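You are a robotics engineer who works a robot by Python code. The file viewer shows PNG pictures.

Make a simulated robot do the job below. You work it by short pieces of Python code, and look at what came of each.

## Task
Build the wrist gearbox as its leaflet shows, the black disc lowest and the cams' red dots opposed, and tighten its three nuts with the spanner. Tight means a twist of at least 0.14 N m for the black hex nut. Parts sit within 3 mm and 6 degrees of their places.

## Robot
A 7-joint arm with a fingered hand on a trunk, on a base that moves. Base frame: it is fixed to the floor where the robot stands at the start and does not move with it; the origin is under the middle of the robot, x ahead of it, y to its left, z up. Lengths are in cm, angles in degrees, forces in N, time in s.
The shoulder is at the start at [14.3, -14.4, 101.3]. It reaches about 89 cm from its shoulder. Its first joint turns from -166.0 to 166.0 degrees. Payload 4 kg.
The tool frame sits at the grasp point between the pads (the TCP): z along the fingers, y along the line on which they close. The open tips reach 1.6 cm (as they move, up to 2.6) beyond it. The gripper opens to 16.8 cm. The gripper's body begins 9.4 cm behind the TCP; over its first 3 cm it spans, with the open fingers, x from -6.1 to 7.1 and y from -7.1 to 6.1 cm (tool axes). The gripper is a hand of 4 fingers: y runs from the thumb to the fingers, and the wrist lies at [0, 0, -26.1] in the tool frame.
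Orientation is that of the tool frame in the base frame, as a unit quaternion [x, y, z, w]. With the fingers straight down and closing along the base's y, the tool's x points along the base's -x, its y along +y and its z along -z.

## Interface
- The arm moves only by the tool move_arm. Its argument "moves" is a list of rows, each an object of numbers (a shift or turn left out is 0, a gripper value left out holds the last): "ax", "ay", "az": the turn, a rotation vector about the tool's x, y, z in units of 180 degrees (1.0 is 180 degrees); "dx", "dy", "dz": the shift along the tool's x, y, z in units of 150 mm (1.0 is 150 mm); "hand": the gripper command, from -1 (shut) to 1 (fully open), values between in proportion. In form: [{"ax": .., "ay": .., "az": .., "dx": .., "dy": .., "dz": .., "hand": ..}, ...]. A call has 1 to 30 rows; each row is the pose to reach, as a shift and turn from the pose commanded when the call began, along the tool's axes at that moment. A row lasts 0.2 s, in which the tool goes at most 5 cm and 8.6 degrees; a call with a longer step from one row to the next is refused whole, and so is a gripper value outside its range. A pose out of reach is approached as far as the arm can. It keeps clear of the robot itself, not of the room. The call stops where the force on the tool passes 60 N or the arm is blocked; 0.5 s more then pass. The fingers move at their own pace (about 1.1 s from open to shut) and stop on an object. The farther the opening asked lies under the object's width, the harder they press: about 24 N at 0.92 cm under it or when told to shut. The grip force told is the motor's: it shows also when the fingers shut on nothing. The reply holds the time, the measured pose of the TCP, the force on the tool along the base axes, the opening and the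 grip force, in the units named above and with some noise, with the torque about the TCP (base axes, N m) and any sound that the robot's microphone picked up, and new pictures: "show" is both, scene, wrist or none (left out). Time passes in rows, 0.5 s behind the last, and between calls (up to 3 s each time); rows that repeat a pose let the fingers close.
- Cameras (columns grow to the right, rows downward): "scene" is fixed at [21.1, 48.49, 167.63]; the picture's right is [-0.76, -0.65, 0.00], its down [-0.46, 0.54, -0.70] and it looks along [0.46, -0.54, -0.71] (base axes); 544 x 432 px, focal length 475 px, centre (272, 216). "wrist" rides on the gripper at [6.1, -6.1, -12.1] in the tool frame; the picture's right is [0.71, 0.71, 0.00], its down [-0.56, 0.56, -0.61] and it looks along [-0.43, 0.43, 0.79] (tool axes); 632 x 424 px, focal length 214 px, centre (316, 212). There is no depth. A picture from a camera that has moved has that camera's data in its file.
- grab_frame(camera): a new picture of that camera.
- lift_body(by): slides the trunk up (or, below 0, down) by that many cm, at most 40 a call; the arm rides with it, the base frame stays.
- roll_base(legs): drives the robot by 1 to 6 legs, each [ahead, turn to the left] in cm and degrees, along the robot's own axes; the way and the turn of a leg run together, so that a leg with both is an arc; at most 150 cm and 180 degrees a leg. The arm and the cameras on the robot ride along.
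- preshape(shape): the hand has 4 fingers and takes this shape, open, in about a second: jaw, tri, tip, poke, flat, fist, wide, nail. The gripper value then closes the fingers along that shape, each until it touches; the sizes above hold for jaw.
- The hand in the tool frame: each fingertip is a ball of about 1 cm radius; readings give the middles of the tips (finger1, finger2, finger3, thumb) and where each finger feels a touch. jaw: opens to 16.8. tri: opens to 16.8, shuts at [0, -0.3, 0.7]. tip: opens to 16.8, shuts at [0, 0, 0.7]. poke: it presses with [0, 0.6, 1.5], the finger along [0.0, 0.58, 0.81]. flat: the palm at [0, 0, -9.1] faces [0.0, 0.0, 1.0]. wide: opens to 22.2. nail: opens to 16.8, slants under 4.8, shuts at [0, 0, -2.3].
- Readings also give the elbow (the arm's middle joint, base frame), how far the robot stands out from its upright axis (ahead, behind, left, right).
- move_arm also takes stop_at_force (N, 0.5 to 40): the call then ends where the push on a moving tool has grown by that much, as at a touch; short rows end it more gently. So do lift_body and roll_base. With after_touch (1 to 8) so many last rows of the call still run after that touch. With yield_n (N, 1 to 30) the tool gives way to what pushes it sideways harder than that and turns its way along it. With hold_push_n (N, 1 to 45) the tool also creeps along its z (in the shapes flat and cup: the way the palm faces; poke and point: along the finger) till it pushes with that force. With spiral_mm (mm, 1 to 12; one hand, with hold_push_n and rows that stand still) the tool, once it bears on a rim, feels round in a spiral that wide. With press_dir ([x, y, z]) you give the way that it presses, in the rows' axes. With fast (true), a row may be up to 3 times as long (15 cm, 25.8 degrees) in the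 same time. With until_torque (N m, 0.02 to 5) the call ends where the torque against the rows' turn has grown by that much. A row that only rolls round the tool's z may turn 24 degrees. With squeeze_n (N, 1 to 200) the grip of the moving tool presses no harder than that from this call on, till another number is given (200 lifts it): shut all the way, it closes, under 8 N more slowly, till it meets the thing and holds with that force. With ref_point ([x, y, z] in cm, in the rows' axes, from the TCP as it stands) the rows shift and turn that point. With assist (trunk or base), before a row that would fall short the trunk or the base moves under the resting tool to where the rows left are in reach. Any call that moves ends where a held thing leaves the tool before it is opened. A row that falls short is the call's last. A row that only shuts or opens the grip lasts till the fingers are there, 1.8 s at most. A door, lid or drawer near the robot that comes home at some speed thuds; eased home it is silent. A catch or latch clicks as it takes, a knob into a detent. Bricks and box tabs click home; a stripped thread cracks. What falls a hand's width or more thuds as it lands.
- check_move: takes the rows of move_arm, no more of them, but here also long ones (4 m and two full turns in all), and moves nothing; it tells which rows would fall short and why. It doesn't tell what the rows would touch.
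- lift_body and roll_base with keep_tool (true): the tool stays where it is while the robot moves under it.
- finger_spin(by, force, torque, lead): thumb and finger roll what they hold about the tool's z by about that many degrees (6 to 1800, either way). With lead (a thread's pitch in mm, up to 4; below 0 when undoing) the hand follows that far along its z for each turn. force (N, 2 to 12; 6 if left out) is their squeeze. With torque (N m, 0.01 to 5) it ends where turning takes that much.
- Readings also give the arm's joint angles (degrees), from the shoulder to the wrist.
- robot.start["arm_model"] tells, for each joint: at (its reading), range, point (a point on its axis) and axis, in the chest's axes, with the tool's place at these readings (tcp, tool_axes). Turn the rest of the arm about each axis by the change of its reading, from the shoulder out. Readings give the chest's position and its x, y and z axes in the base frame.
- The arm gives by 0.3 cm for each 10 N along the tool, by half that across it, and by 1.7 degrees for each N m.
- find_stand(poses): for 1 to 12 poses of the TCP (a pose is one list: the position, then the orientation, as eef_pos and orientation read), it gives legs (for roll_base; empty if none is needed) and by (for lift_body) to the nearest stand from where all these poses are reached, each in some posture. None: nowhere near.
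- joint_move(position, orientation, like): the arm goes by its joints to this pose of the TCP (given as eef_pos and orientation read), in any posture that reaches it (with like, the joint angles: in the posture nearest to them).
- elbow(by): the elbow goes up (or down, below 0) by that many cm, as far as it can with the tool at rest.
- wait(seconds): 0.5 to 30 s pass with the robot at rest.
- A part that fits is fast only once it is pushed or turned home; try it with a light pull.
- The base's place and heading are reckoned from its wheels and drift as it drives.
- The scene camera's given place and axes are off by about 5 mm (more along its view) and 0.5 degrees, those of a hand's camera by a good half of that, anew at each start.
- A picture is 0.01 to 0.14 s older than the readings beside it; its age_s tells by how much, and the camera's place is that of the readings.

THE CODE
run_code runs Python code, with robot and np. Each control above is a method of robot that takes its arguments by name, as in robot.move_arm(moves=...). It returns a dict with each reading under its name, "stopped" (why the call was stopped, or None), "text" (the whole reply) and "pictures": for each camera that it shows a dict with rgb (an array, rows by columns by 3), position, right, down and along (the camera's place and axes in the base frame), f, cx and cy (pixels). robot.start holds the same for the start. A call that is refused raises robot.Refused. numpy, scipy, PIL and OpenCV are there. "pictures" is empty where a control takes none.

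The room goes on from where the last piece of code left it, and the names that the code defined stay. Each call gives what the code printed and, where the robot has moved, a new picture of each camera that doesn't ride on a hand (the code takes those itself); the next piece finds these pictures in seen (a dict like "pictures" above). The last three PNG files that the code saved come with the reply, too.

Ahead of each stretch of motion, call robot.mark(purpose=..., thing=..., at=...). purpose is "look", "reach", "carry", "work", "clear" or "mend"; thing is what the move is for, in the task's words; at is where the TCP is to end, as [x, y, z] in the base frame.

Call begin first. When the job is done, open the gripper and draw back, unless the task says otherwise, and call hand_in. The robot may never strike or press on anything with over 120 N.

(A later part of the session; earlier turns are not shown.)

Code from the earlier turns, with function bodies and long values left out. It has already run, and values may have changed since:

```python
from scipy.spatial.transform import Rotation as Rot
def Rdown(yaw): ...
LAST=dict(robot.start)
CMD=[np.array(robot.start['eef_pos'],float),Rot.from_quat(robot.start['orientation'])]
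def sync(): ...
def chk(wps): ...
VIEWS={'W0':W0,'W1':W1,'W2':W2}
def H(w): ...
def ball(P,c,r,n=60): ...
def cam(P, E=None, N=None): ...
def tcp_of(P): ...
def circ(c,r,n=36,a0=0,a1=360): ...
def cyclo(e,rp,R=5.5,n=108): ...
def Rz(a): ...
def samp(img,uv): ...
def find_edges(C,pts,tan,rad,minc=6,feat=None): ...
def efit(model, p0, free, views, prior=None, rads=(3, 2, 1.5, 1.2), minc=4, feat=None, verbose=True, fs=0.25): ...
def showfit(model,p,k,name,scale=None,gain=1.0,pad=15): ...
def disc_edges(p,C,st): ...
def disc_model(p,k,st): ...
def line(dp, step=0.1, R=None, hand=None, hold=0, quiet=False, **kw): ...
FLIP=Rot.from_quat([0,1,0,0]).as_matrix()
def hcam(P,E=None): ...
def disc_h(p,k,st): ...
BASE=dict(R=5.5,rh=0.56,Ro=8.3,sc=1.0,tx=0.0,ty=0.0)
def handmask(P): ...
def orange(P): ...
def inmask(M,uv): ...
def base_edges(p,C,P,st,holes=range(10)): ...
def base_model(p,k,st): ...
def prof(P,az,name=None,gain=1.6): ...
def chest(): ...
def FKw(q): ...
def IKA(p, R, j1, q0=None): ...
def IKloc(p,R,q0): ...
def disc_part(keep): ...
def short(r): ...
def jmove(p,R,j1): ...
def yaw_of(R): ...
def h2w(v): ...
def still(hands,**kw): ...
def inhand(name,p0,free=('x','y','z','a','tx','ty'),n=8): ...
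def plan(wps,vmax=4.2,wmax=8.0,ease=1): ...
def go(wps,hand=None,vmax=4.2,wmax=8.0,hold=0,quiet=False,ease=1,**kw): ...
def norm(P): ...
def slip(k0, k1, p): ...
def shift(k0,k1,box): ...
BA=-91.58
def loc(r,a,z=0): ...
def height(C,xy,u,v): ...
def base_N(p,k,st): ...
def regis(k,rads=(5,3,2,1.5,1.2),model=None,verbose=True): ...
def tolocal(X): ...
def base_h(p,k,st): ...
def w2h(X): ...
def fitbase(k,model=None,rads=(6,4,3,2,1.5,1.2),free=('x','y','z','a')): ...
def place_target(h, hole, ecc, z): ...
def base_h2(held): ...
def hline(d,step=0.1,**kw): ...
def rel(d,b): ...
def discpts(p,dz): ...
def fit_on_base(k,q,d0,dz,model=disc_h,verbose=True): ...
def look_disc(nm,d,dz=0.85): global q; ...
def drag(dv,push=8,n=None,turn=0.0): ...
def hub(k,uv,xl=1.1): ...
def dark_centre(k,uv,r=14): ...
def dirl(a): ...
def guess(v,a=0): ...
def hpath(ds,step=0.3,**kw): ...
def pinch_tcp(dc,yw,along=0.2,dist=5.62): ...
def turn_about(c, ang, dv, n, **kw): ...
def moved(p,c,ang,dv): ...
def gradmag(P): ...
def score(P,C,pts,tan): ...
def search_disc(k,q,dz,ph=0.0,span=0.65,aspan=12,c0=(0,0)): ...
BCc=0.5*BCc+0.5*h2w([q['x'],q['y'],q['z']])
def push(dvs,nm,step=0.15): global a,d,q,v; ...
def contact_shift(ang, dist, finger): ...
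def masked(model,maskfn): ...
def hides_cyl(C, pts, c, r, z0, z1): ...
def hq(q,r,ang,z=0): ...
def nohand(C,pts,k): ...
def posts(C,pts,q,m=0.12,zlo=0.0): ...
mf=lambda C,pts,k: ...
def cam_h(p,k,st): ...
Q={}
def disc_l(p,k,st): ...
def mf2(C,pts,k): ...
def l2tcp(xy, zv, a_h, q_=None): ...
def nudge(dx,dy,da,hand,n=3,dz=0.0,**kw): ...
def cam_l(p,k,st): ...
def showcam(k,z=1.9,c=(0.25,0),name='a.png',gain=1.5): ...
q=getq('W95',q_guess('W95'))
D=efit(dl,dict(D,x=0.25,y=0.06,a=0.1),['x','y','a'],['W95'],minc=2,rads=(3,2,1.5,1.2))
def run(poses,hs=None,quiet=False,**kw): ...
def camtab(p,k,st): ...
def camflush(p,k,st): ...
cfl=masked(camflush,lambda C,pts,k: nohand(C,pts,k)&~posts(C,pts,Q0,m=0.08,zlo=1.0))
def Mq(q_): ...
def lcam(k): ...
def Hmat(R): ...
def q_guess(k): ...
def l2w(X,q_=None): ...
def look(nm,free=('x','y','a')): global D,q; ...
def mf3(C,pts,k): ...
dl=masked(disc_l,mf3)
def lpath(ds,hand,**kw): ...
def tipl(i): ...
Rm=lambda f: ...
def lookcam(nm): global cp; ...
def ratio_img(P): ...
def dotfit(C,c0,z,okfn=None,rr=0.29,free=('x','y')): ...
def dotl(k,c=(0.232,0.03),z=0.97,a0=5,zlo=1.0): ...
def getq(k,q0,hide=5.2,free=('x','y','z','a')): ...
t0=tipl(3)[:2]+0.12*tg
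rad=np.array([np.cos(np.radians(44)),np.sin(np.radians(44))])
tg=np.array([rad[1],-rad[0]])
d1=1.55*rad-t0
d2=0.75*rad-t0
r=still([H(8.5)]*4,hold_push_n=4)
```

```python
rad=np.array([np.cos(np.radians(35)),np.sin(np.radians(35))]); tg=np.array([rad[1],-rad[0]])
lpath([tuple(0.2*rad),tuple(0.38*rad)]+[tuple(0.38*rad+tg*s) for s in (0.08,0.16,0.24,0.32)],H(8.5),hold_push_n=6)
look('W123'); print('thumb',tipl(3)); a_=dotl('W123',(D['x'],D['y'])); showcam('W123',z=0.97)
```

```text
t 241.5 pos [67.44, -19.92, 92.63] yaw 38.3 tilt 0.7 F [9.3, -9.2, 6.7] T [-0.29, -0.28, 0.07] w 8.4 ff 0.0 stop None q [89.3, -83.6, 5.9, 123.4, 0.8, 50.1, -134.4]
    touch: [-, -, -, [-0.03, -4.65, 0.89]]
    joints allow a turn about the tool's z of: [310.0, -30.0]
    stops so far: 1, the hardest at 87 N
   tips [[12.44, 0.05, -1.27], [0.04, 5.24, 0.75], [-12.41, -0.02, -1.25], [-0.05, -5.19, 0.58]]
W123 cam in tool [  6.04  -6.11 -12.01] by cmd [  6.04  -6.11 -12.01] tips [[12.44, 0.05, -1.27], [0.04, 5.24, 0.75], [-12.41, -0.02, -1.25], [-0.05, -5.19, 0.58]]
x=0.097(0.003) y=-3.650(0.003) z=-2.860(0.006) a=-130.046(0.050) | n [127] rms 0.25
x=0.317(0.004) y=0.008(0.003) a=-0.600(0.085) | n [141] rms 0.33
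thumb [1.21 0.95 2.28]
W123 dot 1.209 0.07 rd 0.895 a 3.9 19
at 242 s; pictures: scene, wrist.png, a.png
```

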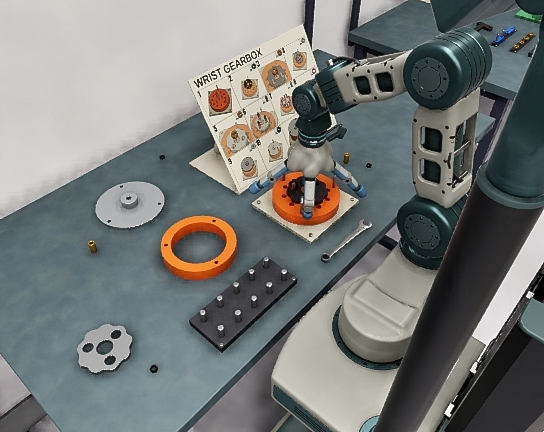

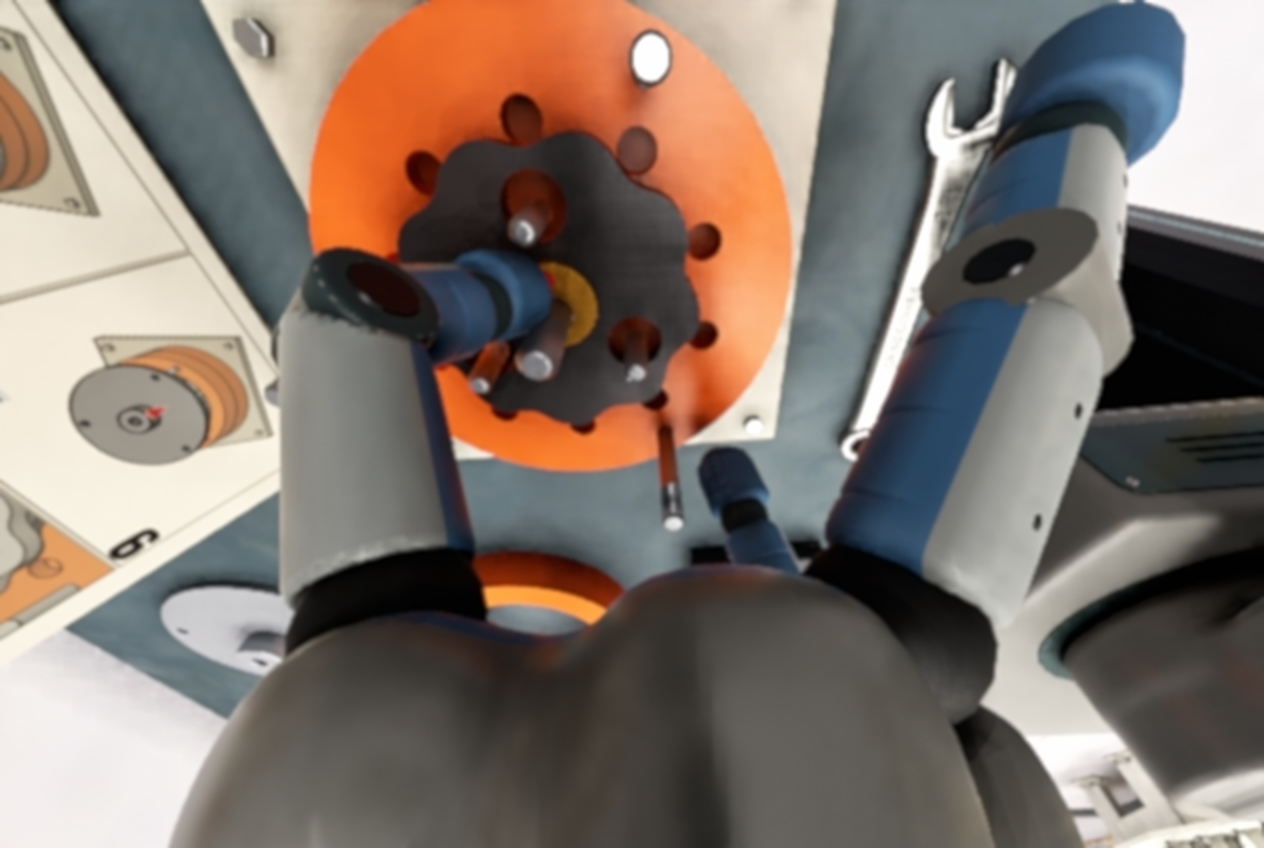

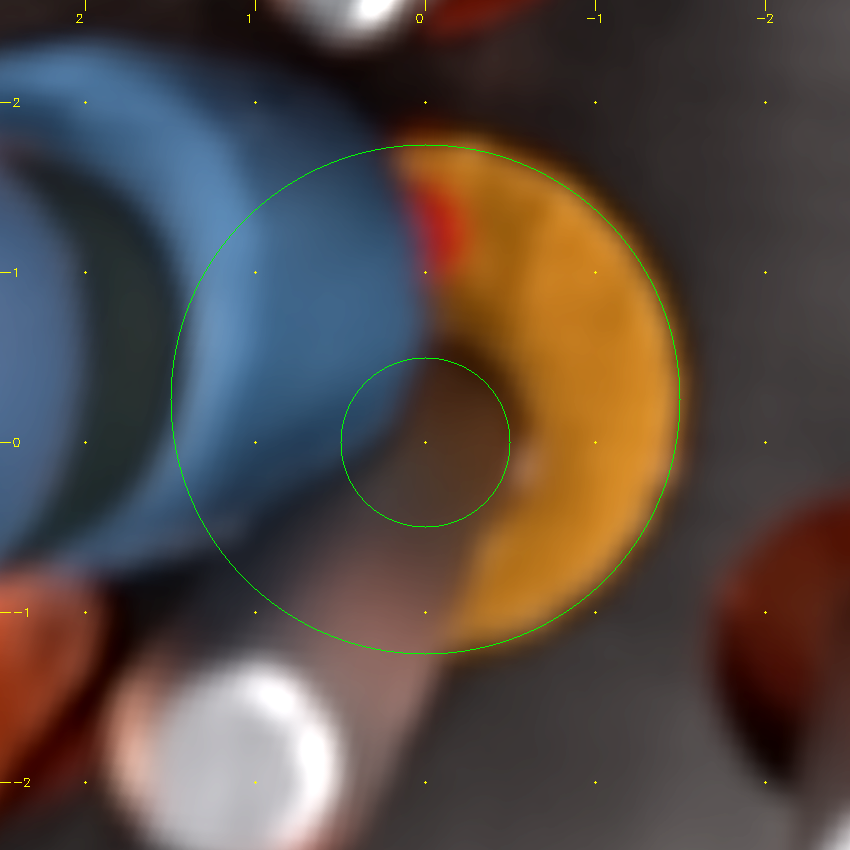

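```python
lpath([tuple(0.4*s*rad+tg*s) for s in (0.08,0.16,0.24,0.32)],H(8.5),hold_push_n=6)
look('W124'); print('thumb',tipl(3)); a_=dotl('W124',(D['x'],D['y'])); showcam('W124',z=0.97)
```

```text
t 242.7 pos [67.34, -19.98, 92.76] yaw 38.8 tilt 0.8 F [10.2, -4.0, 6.6] T [-0.24, -0.25, 0.19] w 8.34 ff 0.0 stop None q [89.6, -83.5, 5.6, 123.7, 0.7, 50.1, -135.2]
    touch: [-, -, -, [-0.01, -4.66, 0.96]]
    joints allow a turn about the tool's z of: [310.0, -30.0]
    stops so far: 1, the hardest at 87 N
   tips [[12.44, 0.05, -1.27], [0.04, 5.24, 0.75], [-12.41, -0.02, -1.25], [-0.03, -5.05, 0.7]]
W124 cam in tool [  6.15  -6.04 -11.9 ] by cmd [  6.15  -6.04 -11.9 ] tips [[12.44, 0.05, -1.27], [0.04, 5.24, 0.75], [-12.41, -0.02, -1.25], [-0.03, -5.05, 0.7]]
x=0.291(0.003) y=-3.673(0.003) z=-2.871(0.006) a=-130.557(0.048) | n [140] rms 0.27
x=0.324(0.003) y=0.006(0.003) a=-0.796(0.077) | n [139] rms 0.31
thumb [1.22 0.7  2.17]
W124 dot 1.291 0.216 rd 0.989 a 12.2 9
at 243 s; pictures: scene, wrist.png, a.png
```

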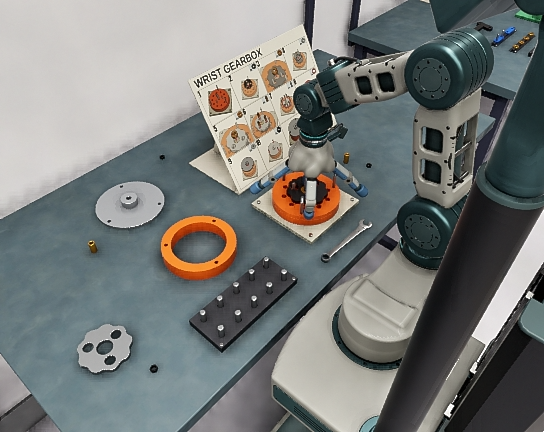

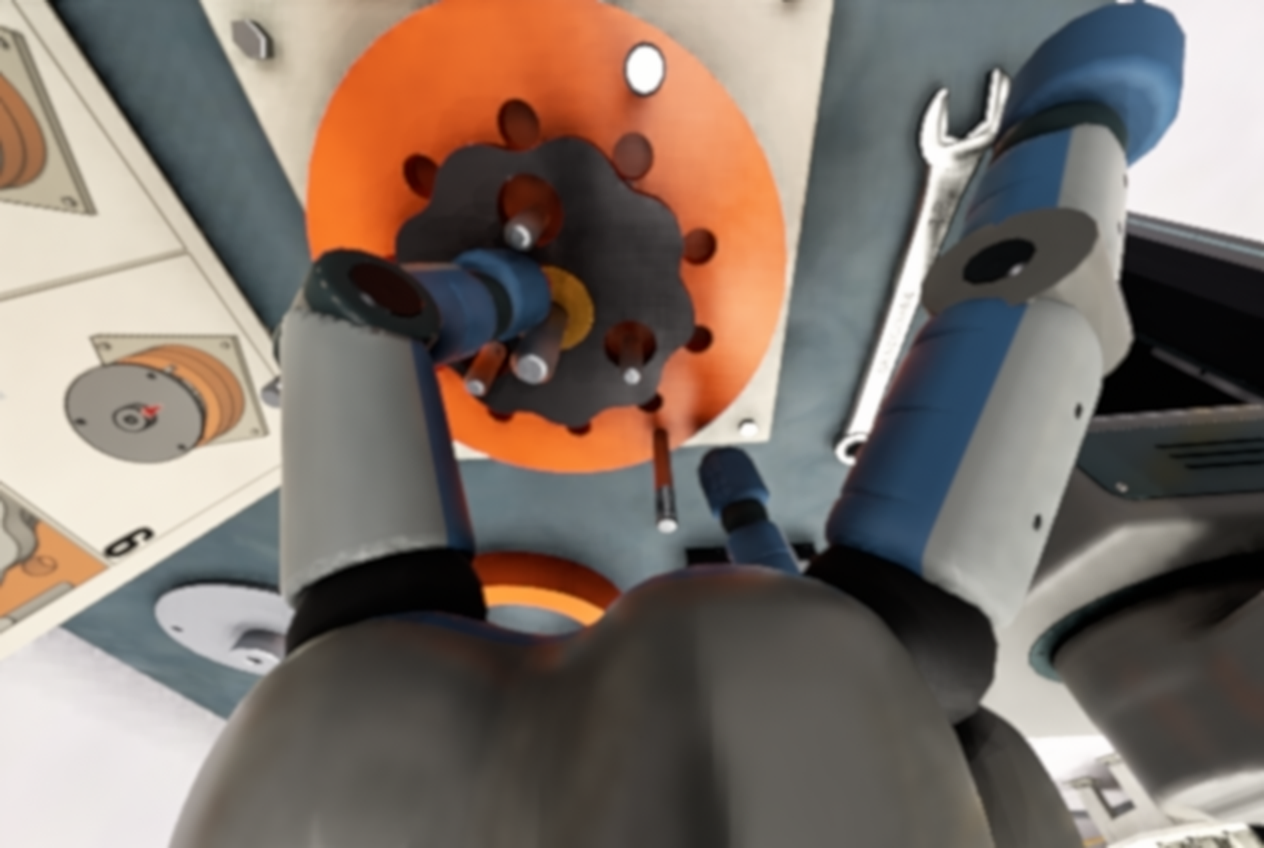

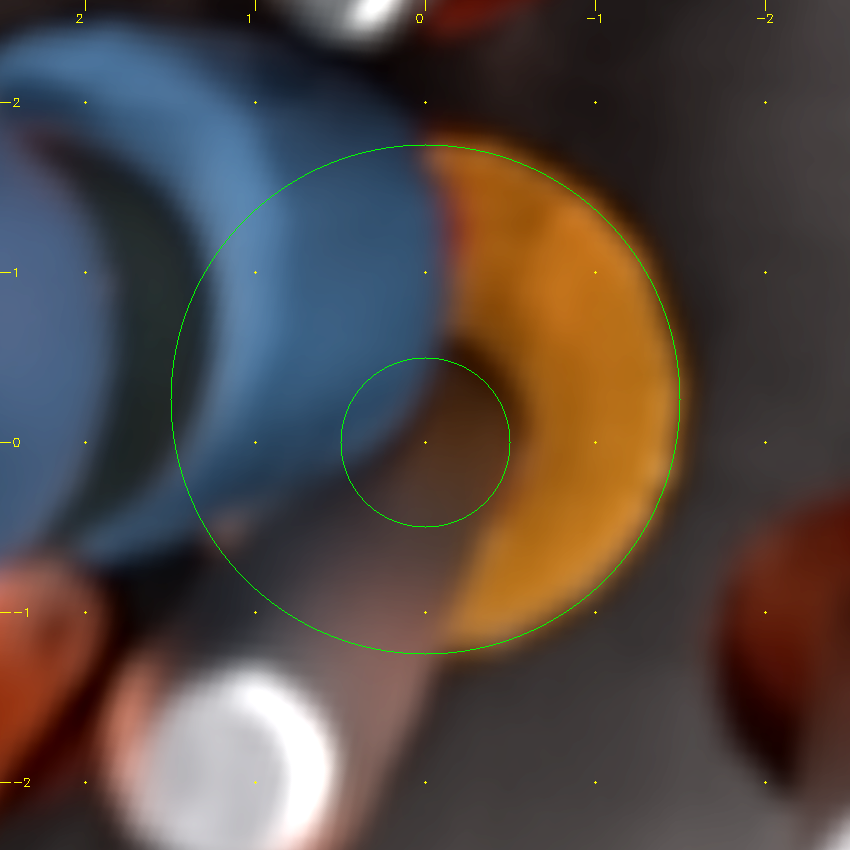

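```python
R1=Rdown(BA+90); th=np.array([0,-8.6,-0.7])
T=l2w([6.65,0.35,0.98])-Hmat(R1)@th; print(T,CMD[0])
robot.mark(purpose='mend',thing='black disc',at=list(map(float,T)))
M=Hmat(CMD[1])@Mq(q); p0,R0=CMD[0].copy(),CMD[1]
p1=p0+M@np.array([*(0.5*rad-0.3*tg),0.3]); top=97.3
run([(p1,R0),(p1+M@np.array([*(0.2*rad),1.0]),R0),(np.array([p1[0],p1[1],top]),R0)],[H(9.2),H(9.2),H(9.2)],quiet=True)
go([(np.array([T[0],T[1],top]),R1)],hand=H(15.3),quiet=True,ease=0)
go([(T+[0,0,0.3],R1)],hand=H(15.3),vmax=1.5,stop_at_force=5)
look('W125'); print('thumb',tipl(3),'finger2',tipl(1)); a_=dotl('W125',(D['x'],D['y'])); showcam('W125',z=0.97)
cp=efit(cfl,dict(x=0.255,y=0.0,z=0.97,r=1.53,a=a_,rd=0.97,rr=0.29),['x','y','r','a','rd'],['W125'],minc=3,rads=(2,1.5,1.2))
```

```text
[ 70.27 -20.74  91.68] [ 67.34 -19.98  92.76]
t 248.0 pos [69.6, -20.76, 91.46] yaw -2.1 tilt 1.3 F [0.2, 0.0, 1.5] T [-0.13, 0.03, -0.02] w 15.28 ff 0.1 stop None q [83.2, -74.6, 9.8, 121.1, -0.8, 50.3, -95.8]
    touch: [-, -, -, [0.05, -8.64, 1.49]]
    joints allow a turn about the tool's z of: [270.0, -70.0]
    stops so far: 1, the hardest at 87 N
W125 cam in tool [  6.22  -6.   -12.16] by cmd [  6.69  -6.11 -11.7 ] tips [[12.44, 0.05, -1.27], [-0.02, 8.65, 0.68], [-12.41, -0.02, -1.25], [-0.04, -8.58, 0.61]]
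x=-0.077(0.015) y=-2.165(0.007) z=-2.384(0.018) a=-92.992(0.199) | n [17] rms 0.31
x=0.269(0.008) y=-0.088(0.008) a=1.562(0.200) | n [37] rms 0.35
thumb [6.4  0.45 1.77] finger2 [-10.8   -0.47   1.7 ]
W125 dot 1.02 -0.006 rd 0.755 a 6.2 10
x=0.189(0.024) y=-0.156(0.023) r=1.601(0.012) a=11.641(1.702) rd=1.154(0.025) | n [14] rms 0.27
at 248 s; pictures: scene, wrist.png, a.png
```

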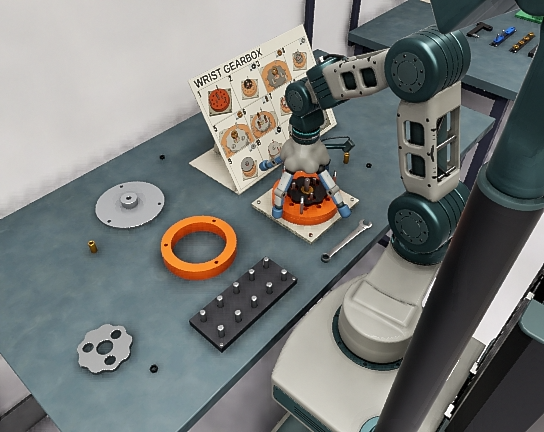

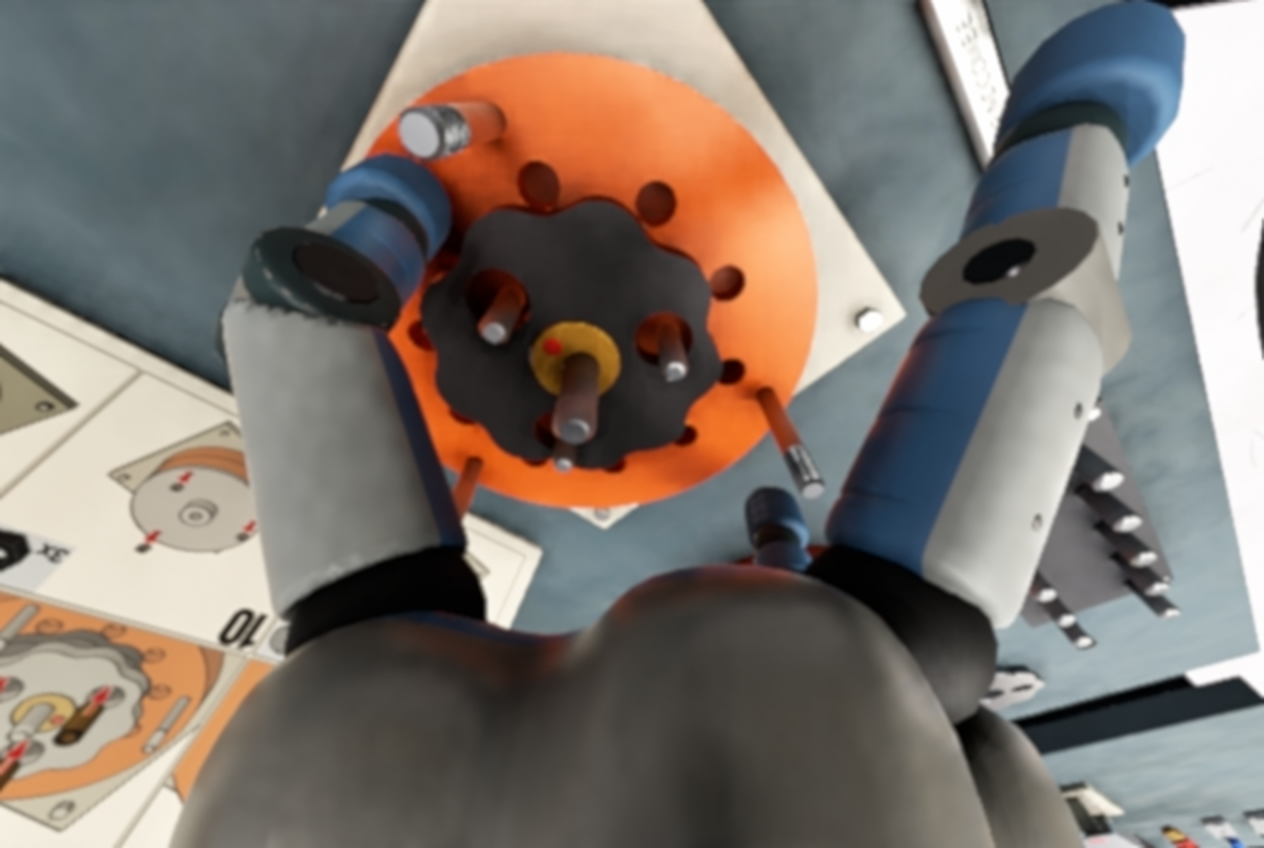

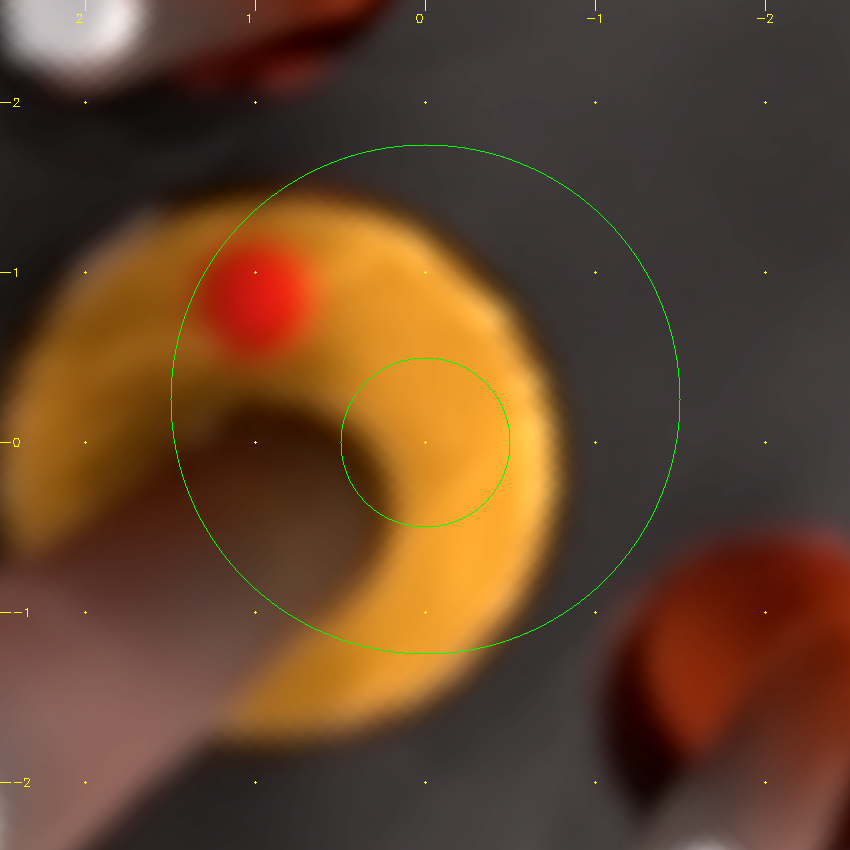

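```python
def q_guess(k):
    rd=VIEWS[k]['rd']; p=np.array(rd['eef_pos']); R=Rot.from_quat(rd['orientation']); Hm=Hmat(R); b=Hm.T@(BCc-p); M=Hm.T@Rz(BA)
    n=M[:,2]; ax=np.cross([0,0,1.],n); s=np.linalg.norm(ax); rv=ax/max(s,1e-9)*np.arcsin(min(s,1))
    Z=Rot.from_rotvec(rv).as_matrix().T@M; rv=np.degrees(rv)
    return dict(BASE,x=b[0],y=b[1],z=b[2],a=np.degrees(np.arctan2(Z[1,0],Z[0,0])),tx=rv[0],ty=rv[1])
sync()
for k in ['W102','W104','W108','W113','W117','W118','W123','W125']:
    g=q_guess(k); q=getq(k,g); print(k,'guess tilt %.2f %.2f'%(g['tx'],g['ty']))
    qq=efit(base_h2(dict(x=q['x'],y=q['y'],z=q['z']+0.9)),q,['x','y','z','a','tx','ty'],[k],rads=(1.5,1.2))
    D_=efit(dl,dict(D,x=0.27,y=0,a=0),['x','y','a'],[k],minc=2,rads=(3,2,1.5,1.2))
D=D_
print('thumb',tipl(3),'finger2',tipl(1)); a_=dotl('W125',(D['x'],D['y'])); showcam('W125',z=0.97)
cp=efit(cfl,dict(x=0.255,y=0.0,z=0.97,r=1.53,a=a_,rd=0.97,rr=0.29),['x','y','r','a','rd'],['W125'],minc=3,rads=(2,1.5,1.2))
```

```text
x=-0.323(0.003) y=0.008(0.003) z=-3.016(0.007) a=0.054(0.054) | n [145] rms 0.26
W102 guess tilt -0.24 0.08
x=-0.329(0.004) y=0.011(0.004) z=-3.001(0.007) a=0.010(0.053) tx=-0.078(0.098) ty=-0.398(0.080) | n [150] rms 0.24
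x=0.231(0.004) y=0.035(0.004) a=0.038(0.091) | n [137] rms 0.27
x=-0.228(0.003) y=-0.114(0.003) z=-2.985(0.007) a=-6.052(0.051) | n [152] rms 0.26
W104 guess tilt -0.16 0.17
x=-0.236(0.004) y=-0.110(0.004) z=-2.963(0.007) a=-6.135(0.053) tx=-0.081(0.097) ty=-0.435(0.079) | n [151] rms 0.23
x=0.233(0.003) y=0.032(0.004) a=0.156(0.091) | n [147] rms 0.26
x=-1.035(0.003) y=-0.214(0.003) z=-3.744(0.008) a=-0.008(0.055) | n [136] rms 0.27
W108 guess tilt -4.30 0.35
x=-1.046(0.004) y=-0.207(0.004) z=-3.716(0.007) a=-0.067(0.054) tx=-4.178(0.101) ty=-0.355(0.077) | n [141] rms 0.24
x=0.229(0.003) y=0.036(0.004) a=0.103(0.084) | n [165] rms 0.25
x=-1.090(0.003) y=1.023(0.003) z=-3.339(0.007) a=0.094(0.050) | n [166] rms 0.25
W113 guess tilt 3.41 -0.27
x=-1.102(0.004) y=1.029(0.004) z=-3.321(0.007) a=-0.021(0.050) tx=3.388(0.101) ty=-0.909(0.082) | n [172] rms 0.23
x=0.234(0.003) y=0.027(0.003) a=0.043(0.084) | n [159] rms 0.24
x=-1.262(0.003) y=1.314(0.003) z=-4.147(0.008) a=0.091(0.052) | n [165] rms 0.26
W117 guess tilt 3.57 -0.11
x=-1.277(0.004) y=1.320(0.004) z=-4.129(0.008) a=-0.020(0.052) tx=3.629(0.107) ty=-0.907(0.089) | n [170] rms 0.23
x=0.291(0.004) y=0.003(0.004) a=-0.489(0.092) | n [165] rms 0.28
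x=-0.047(0.003) y=-3.565(0.003) z=-4.068(0.006) a=-129.919(0.050) | n [156] rms 0.25
W118 guess tilt -0.41 -0.47
x=-0.051(0.004) y=-3.568(0.005) z=-4.068(0.006) a=-129.848(0.050) tx=-0.303(0.101) ty=-0.624(0.103) | n [155] rms 0.25
x=0.299(0.004) y=-0.019(0.004) a=-0.839(0.080) | n [139] rms 0.31
x=0.101(0.003) y=-3.681(0.003) z=-2.847(0.006) a=-129.784(0.049) | n [148] rms 0.28
W123 guess tilt 0.69 -0.12
x=0.098(0.004) y=-3.692(0.005) z=-2.832(0.006) a=-129.742(0.048) tx=1.031(0.089) ty=-0.482(0.098) | n [149] rms 0.26
x=0.300(0.003) y=-0.019(0.003) a=-0.788(0.076) | n [138] rms 0.30
x=0.460(0.003) y=-2.034(0.003) z=-1.662(0.007) a=-89.418(0.053) | n [137] rms 0.26
W125 guess tilt -0.55 -1.16
x=0.447(0.003) y=-2.022(0.004) z=-1.667(0.007) a=-89.563(0.056) tx=-0.631(0.096) ty=-1.669(0.078) | n [145] rms 0.25
x=0.298(0.003) y=-0.012(0.003) a=-0.658(0.076) | n [165] rms 0.30
thumb [ 6.55 -0.47  1.  ] finger2 [-10.68  -0.31   1.09]
W125 dot 1.202 0.055 rd 0.907 a 4.2 32
x=0.246(0.006) y=-0.010(0.006) r=1.515(0.004) a=4.063(0.537) rd=0.962(0.009) | n [64] rms 0.18
at 248 s; pictures: a.png
```

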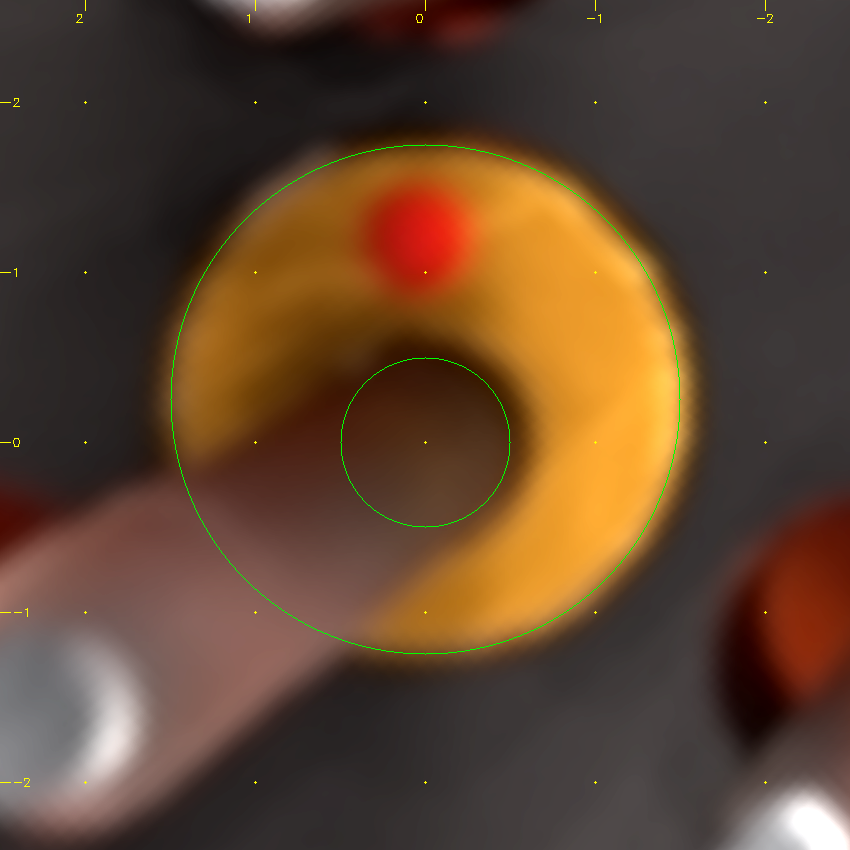

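```python
R1=Rdown(BA+90); th=FLIP@np.array(LAST['fingertips'][3])
def thumb_to(pts,hand=H(15.3),**kw):
    return run([(l2w(p)-Hmat(R1)@th,R1) for p in pts],[hand]*len(pts),**kw)
thumb_to([(6.5,-0.1,1.1),(6.35,0.3,1.08),(6.15,0.35,1.06),(6.0,0.4,1.06),(5.92,0.55,1.06),(5.88,0.7,1.06)],stop_at_force=6)
def look2(nm):
    global cp
    look(nm); print('thumb',tipl(3))
    cp=efit(cfl,dict(cp,x=D['x']-0.02,y=D['y']),['x','y','a','rd'],[nm],minc=3,rads=(2,1.5,1.2)); dotl(nm,(cp['x'],cp['y']))
look2('W126')
```

```text
t 249.6 pos [70.66, -20.04, 91.4] yaw -1.5 tilt 0.1 F [-0.4, 0.3, 1.3] T [-0.12, 0.01, -0.01] w 15.39 ff 0.0 stop None q [81.9, -75.2, 10.0, 120.9, 0.1, 49.1, -94.9]
    touch: [-, -, -, [-0.11, -8.43, 1.33]]
    joints allow a turn about the tool's z of: [270.0, -70.0]
    stops so far: 1, the hardest at 87 N
   tips [[12.44, 0.05, -1.27], [-0.02, 8.65, 0.68], [-12.41, -0.02, -1.25], [-0.06, -8.66, 0.69]]
W126 cam in tool [  6.08  -5.99 -12.08] by cmd [  6.11  -5.95 -12.03] tips [[12.44, 0.05, -1.27], [-0.02, 8.65, 0.68], [-12.41, -0.02, -1.25], [-0.06, -8.66, 0.69]]
x=-0.653(0.003) y=-2.766(0.005) z=-1.631(0.007) a=-89.824(0.057) | n [130] rms 0.31
x=0.172(0.003) y=0.002(0.003) a=0.637(0.075) | n [154] rms 0.26
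thumb [5.9  0.69 0.93]
x=0.191(0.005) y=0.007(0.005) a=5.273(0.504) rd=0.948(0.010) | n [65] rms 0.21
W126 dot 1.141 0.101 rd 0.955 a 5.6 32
at 250 s; pictures: scene, wrist.png
```

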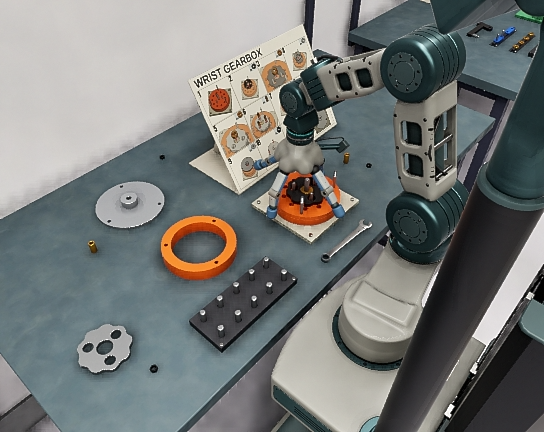

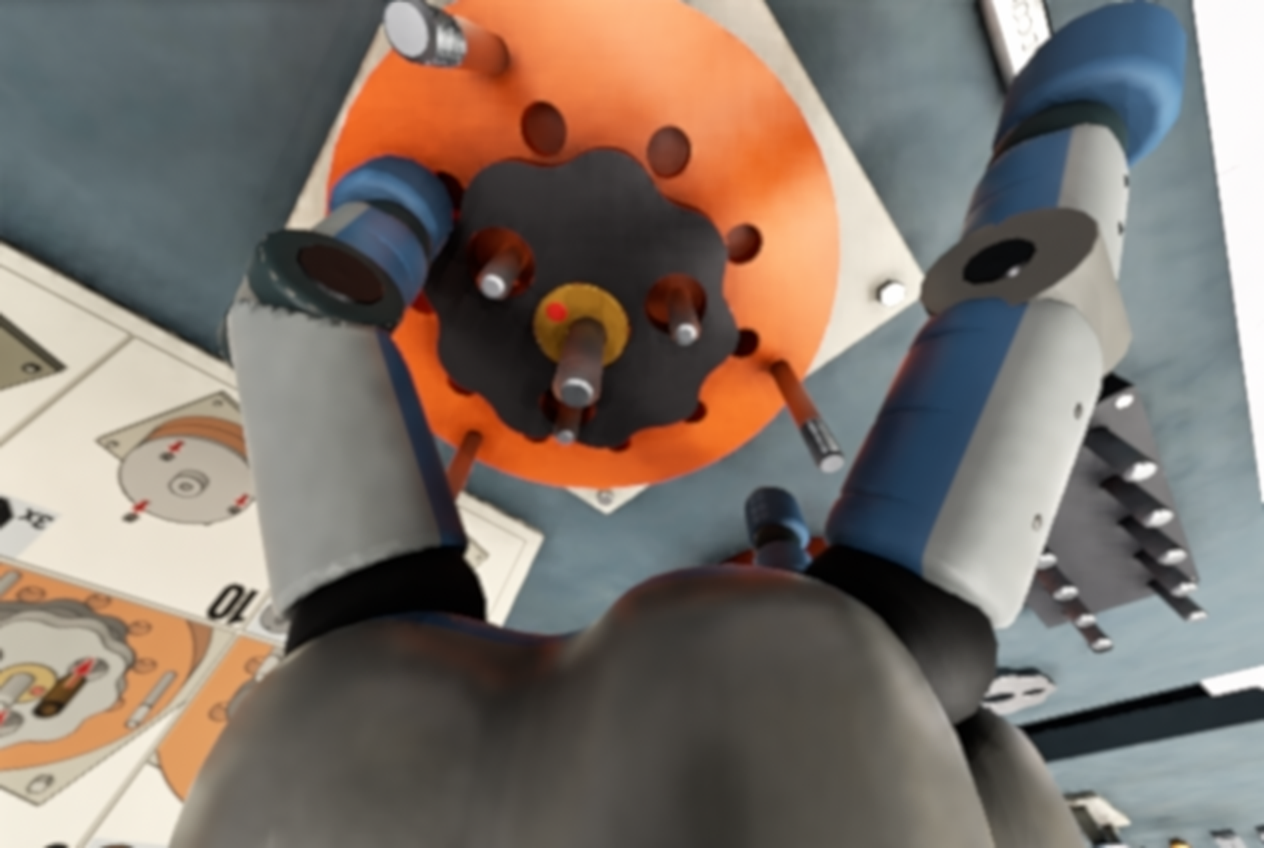

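```python
th=FLIP@np.array(LAST['fingertips'][3])
thumb_to([(5.82,0.45,1.03),(5.7,0.15,1.03),(5.64,-0.1,1.03),(5.64,-0.3,1.03),(5.66,-0.5,1.03)],stop_at_force=7)
look2('W127')
```

```text
t 250.9 pos [69.53, -19.79, 91.51] yaw -1.6 tilt 0.1 F [0.2, -0.8, 0.9] T [-0.01, -0.05, 0.05] w 15.32 ff 0.1 stop None q [82.8, -76.3, 8.1, 123.1, -0.1, 48.7, -94.7]
    touch: [-, -, -, [0.24, -7.96, 0.57]]
    joints allow a turn about the tool's z of: [270.0, -70.0]
    stops so far: 1, the hardest at 87 N
   tips [[12.44, 0.05, -1.27], [-0.02, 8.65, 0.68], [-12.41, -0.02, -1.25], [-0.04, -8.71, 0.59]]
W127 cam in tool [  6.14  -6.08 -12.07] by cmd [  6.13  -6.05 -12.03] tips [[12.44, 0.05, -1.27], [-0.02, 8.65, 0.68], [-12.41, -0.02, -1.25], [-0.04, -8.71, 0.59]]
x=0.475(0.003) y=-2.969(0.003) z=-1.773(0.007) a=-90.218(0.065) | n [138] rms 0.30
x=0.180(0.003) y=-0.010(0.003) a=0.601(0.080) | n [141] rms 0.27
thumb [ 5.74 -0.41  1.17]
x=0.197(0.005) y=0.010(0.006) a=6.775(0.522) rd=0.965(0.008) | n [64] rms 0.18
W127 dot 1.149 0.128 rd 0.960 a 7.1 32
at 251 s; pictures: scene, wrist.png
```

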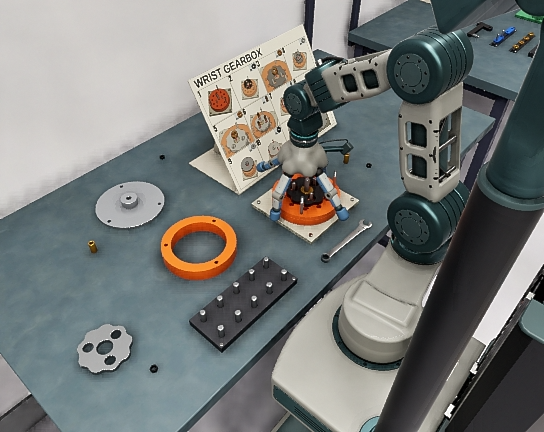

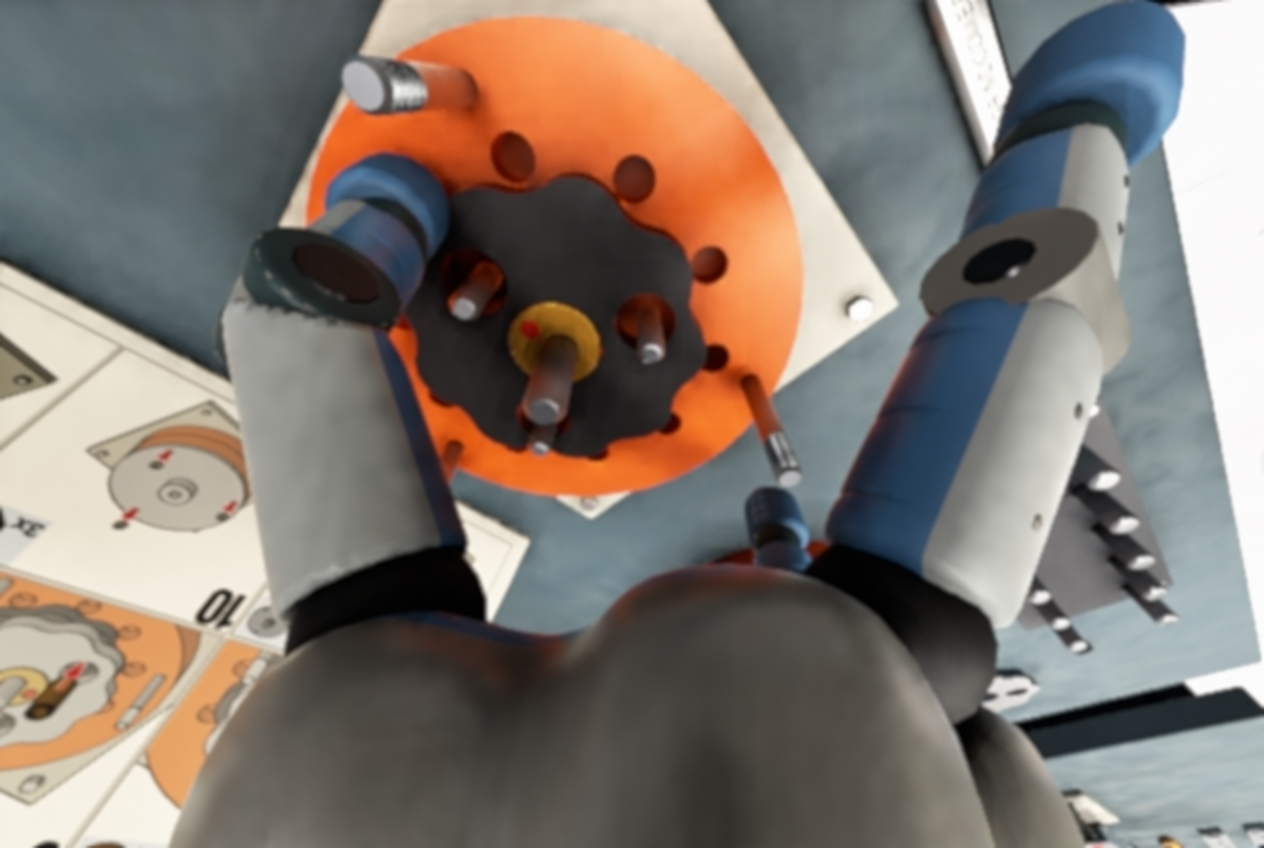

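```python
lpath([(0,-0.1),(-0.02,-0.2),(-0.03,-0.3)],H(15.3),stop_at_force=7)
look2('W128')
```

```text
t 252.0 pos [69.18, -19.75, 91.5] yaw -1.4 tilt 0.1 F [0.4, -1.0, -0.2] T [-0.01, 0.0, -0.01] w 15.44 ff 0.1 stop None q [83.0, -76.7, 7.6, 123.8, 0.1, 48.6, -94.8]
    touch: [-, -, -, [0.11, -8.14, 0.65]]
    joints allow a turn about the tool's z of: [270.0, -70.0]
    stops so far: 1, the hardest at 87 N
   tips [[12.44, 0.05, -1.27], [-0.02, 8.65, 0.68], [-12.41, -0.02, -1.25], [0.05, -8.54, 0.73]]
W128 cam in tool [  6.09  -6.06 -12.18] by cmd [  6.1   -6.01 -12.15] tips [[12.44, 0.05, -1.27], [-0.02, 8.65, 0.68], [-12.41, -0.02, -1.25], [0.05, -8.54, 0.73]]
x=0.804(0.003) y=-2.984(0.003) z=-1.799(0.007) a=-90.263(0.065) | n [134] rms 0.29
x=0.170(0.004) y=0.010(0.003) a=-0.650(0.081) | n [146] rms 0.28
thumb [ 5.56 -0.83  1.08]
x=0.188(0.005) y=0.016(0.006) a=6.201(0.528) rd=0.972(0.008) | n [65] rms 0.17
W128 dot 1.147 0.123 rd 0.965 a 6.3 32
at 252 s; pictures: scene, wrist.png
```

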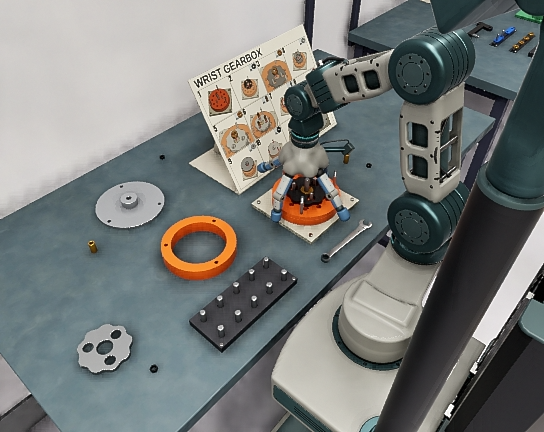

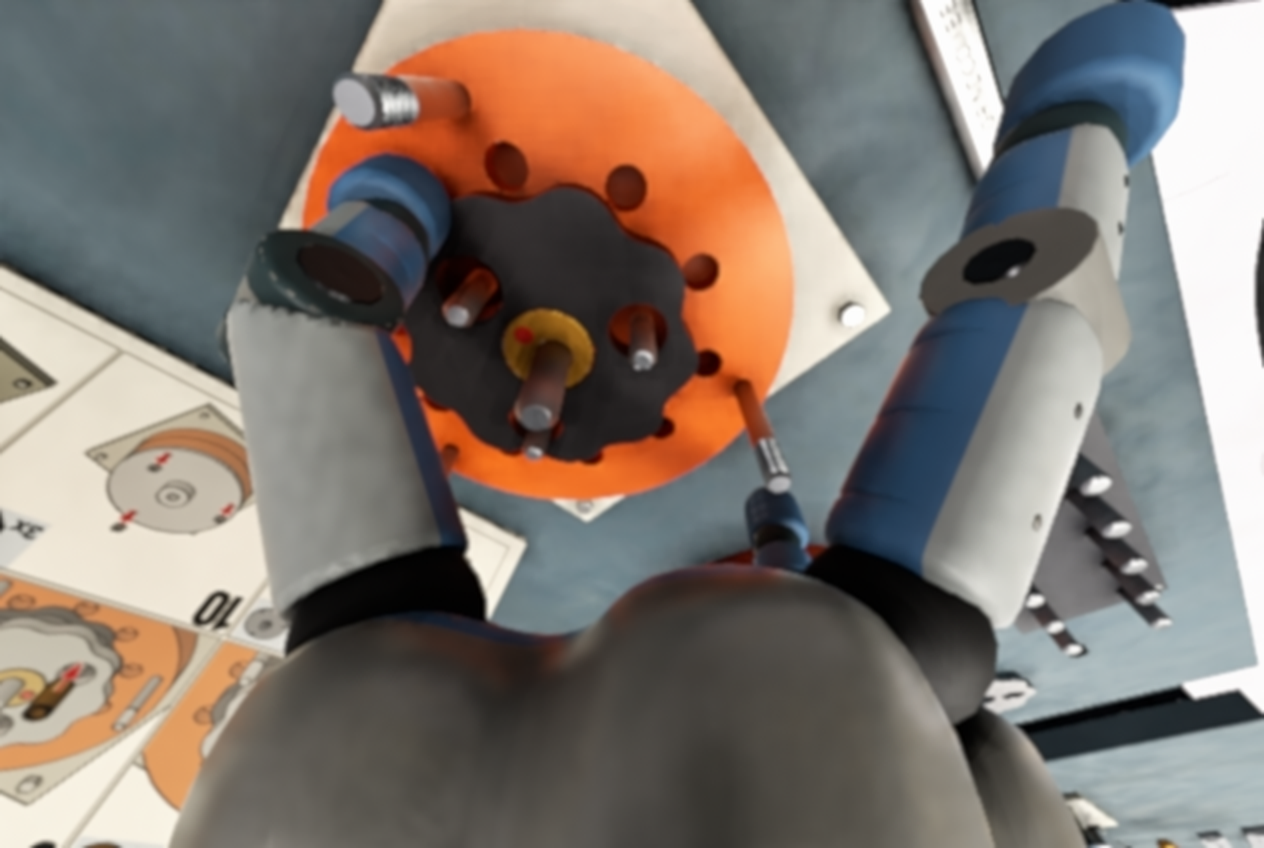

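```python
lpath([(-0.04,-0.11),(-0.07,-0.22),(-0.1,-0.33),(-0.13,-0.44),(-0.16,-0.55)],H(15.3),stop_at_force=7)
D=dict(D,a=-5.5); cp=dict(cp,a=2)
look2('W129'); showcam('W129',z=0.97)
```

```text
t 253.4 pos [68.63, -19.67, 91.6] yaw -1.4 tilt 0.0 F [1.5, -1.1, 0.7] T [-0.01, -0.02, 0.1] w 15.34 ff 0.1 stop None q [83.4, -77.3, 6.7, 125.0, 0.1, 48.3, -94.6]
    touch: [-, -, -, [0.03, -8.1, 0.62]]
    joints allow a turn about the tool's z of: [270.0, -70.0]
    stops so far: 1, the hardest at 87 N
   tips [[12.44, 0.05, -1.27], [-0.02, 8.65, 0.68], [-12.41, -0.02, -1.25], [0.05, -8.61, 0.57]]
W129 cam in tool [  6.24  -5.93 -11.95] by cmd [  6.25  -6.   -12.01] tips [[12.44, 0.05, -1.27], [-0.02, 8.65, 0.68], [-12.41, -0.02, -1.25], [0.05, -8.61, 0.57]]
x=1.396(0.003) y=-3.122(0.003) z=-1.783(0.007) a=-90.339(0.064) | n [131] rms 0.29
x=0.176(0.004) y=-0.022(0.003) a=-8.089(0.086) | n [145] rms 0.29
thumb [ 5.5  -1.41  1.21]
x=0.199(0.005) y=0.011(0.006) a=4.267(0.533) rd=0.967(0.008) | n [65] rms 0.17
W129 dot 1.154 0.081 rd 0.957 a 4.2 32
at 253 s; pictures: scene, wrist.png, a.png
```

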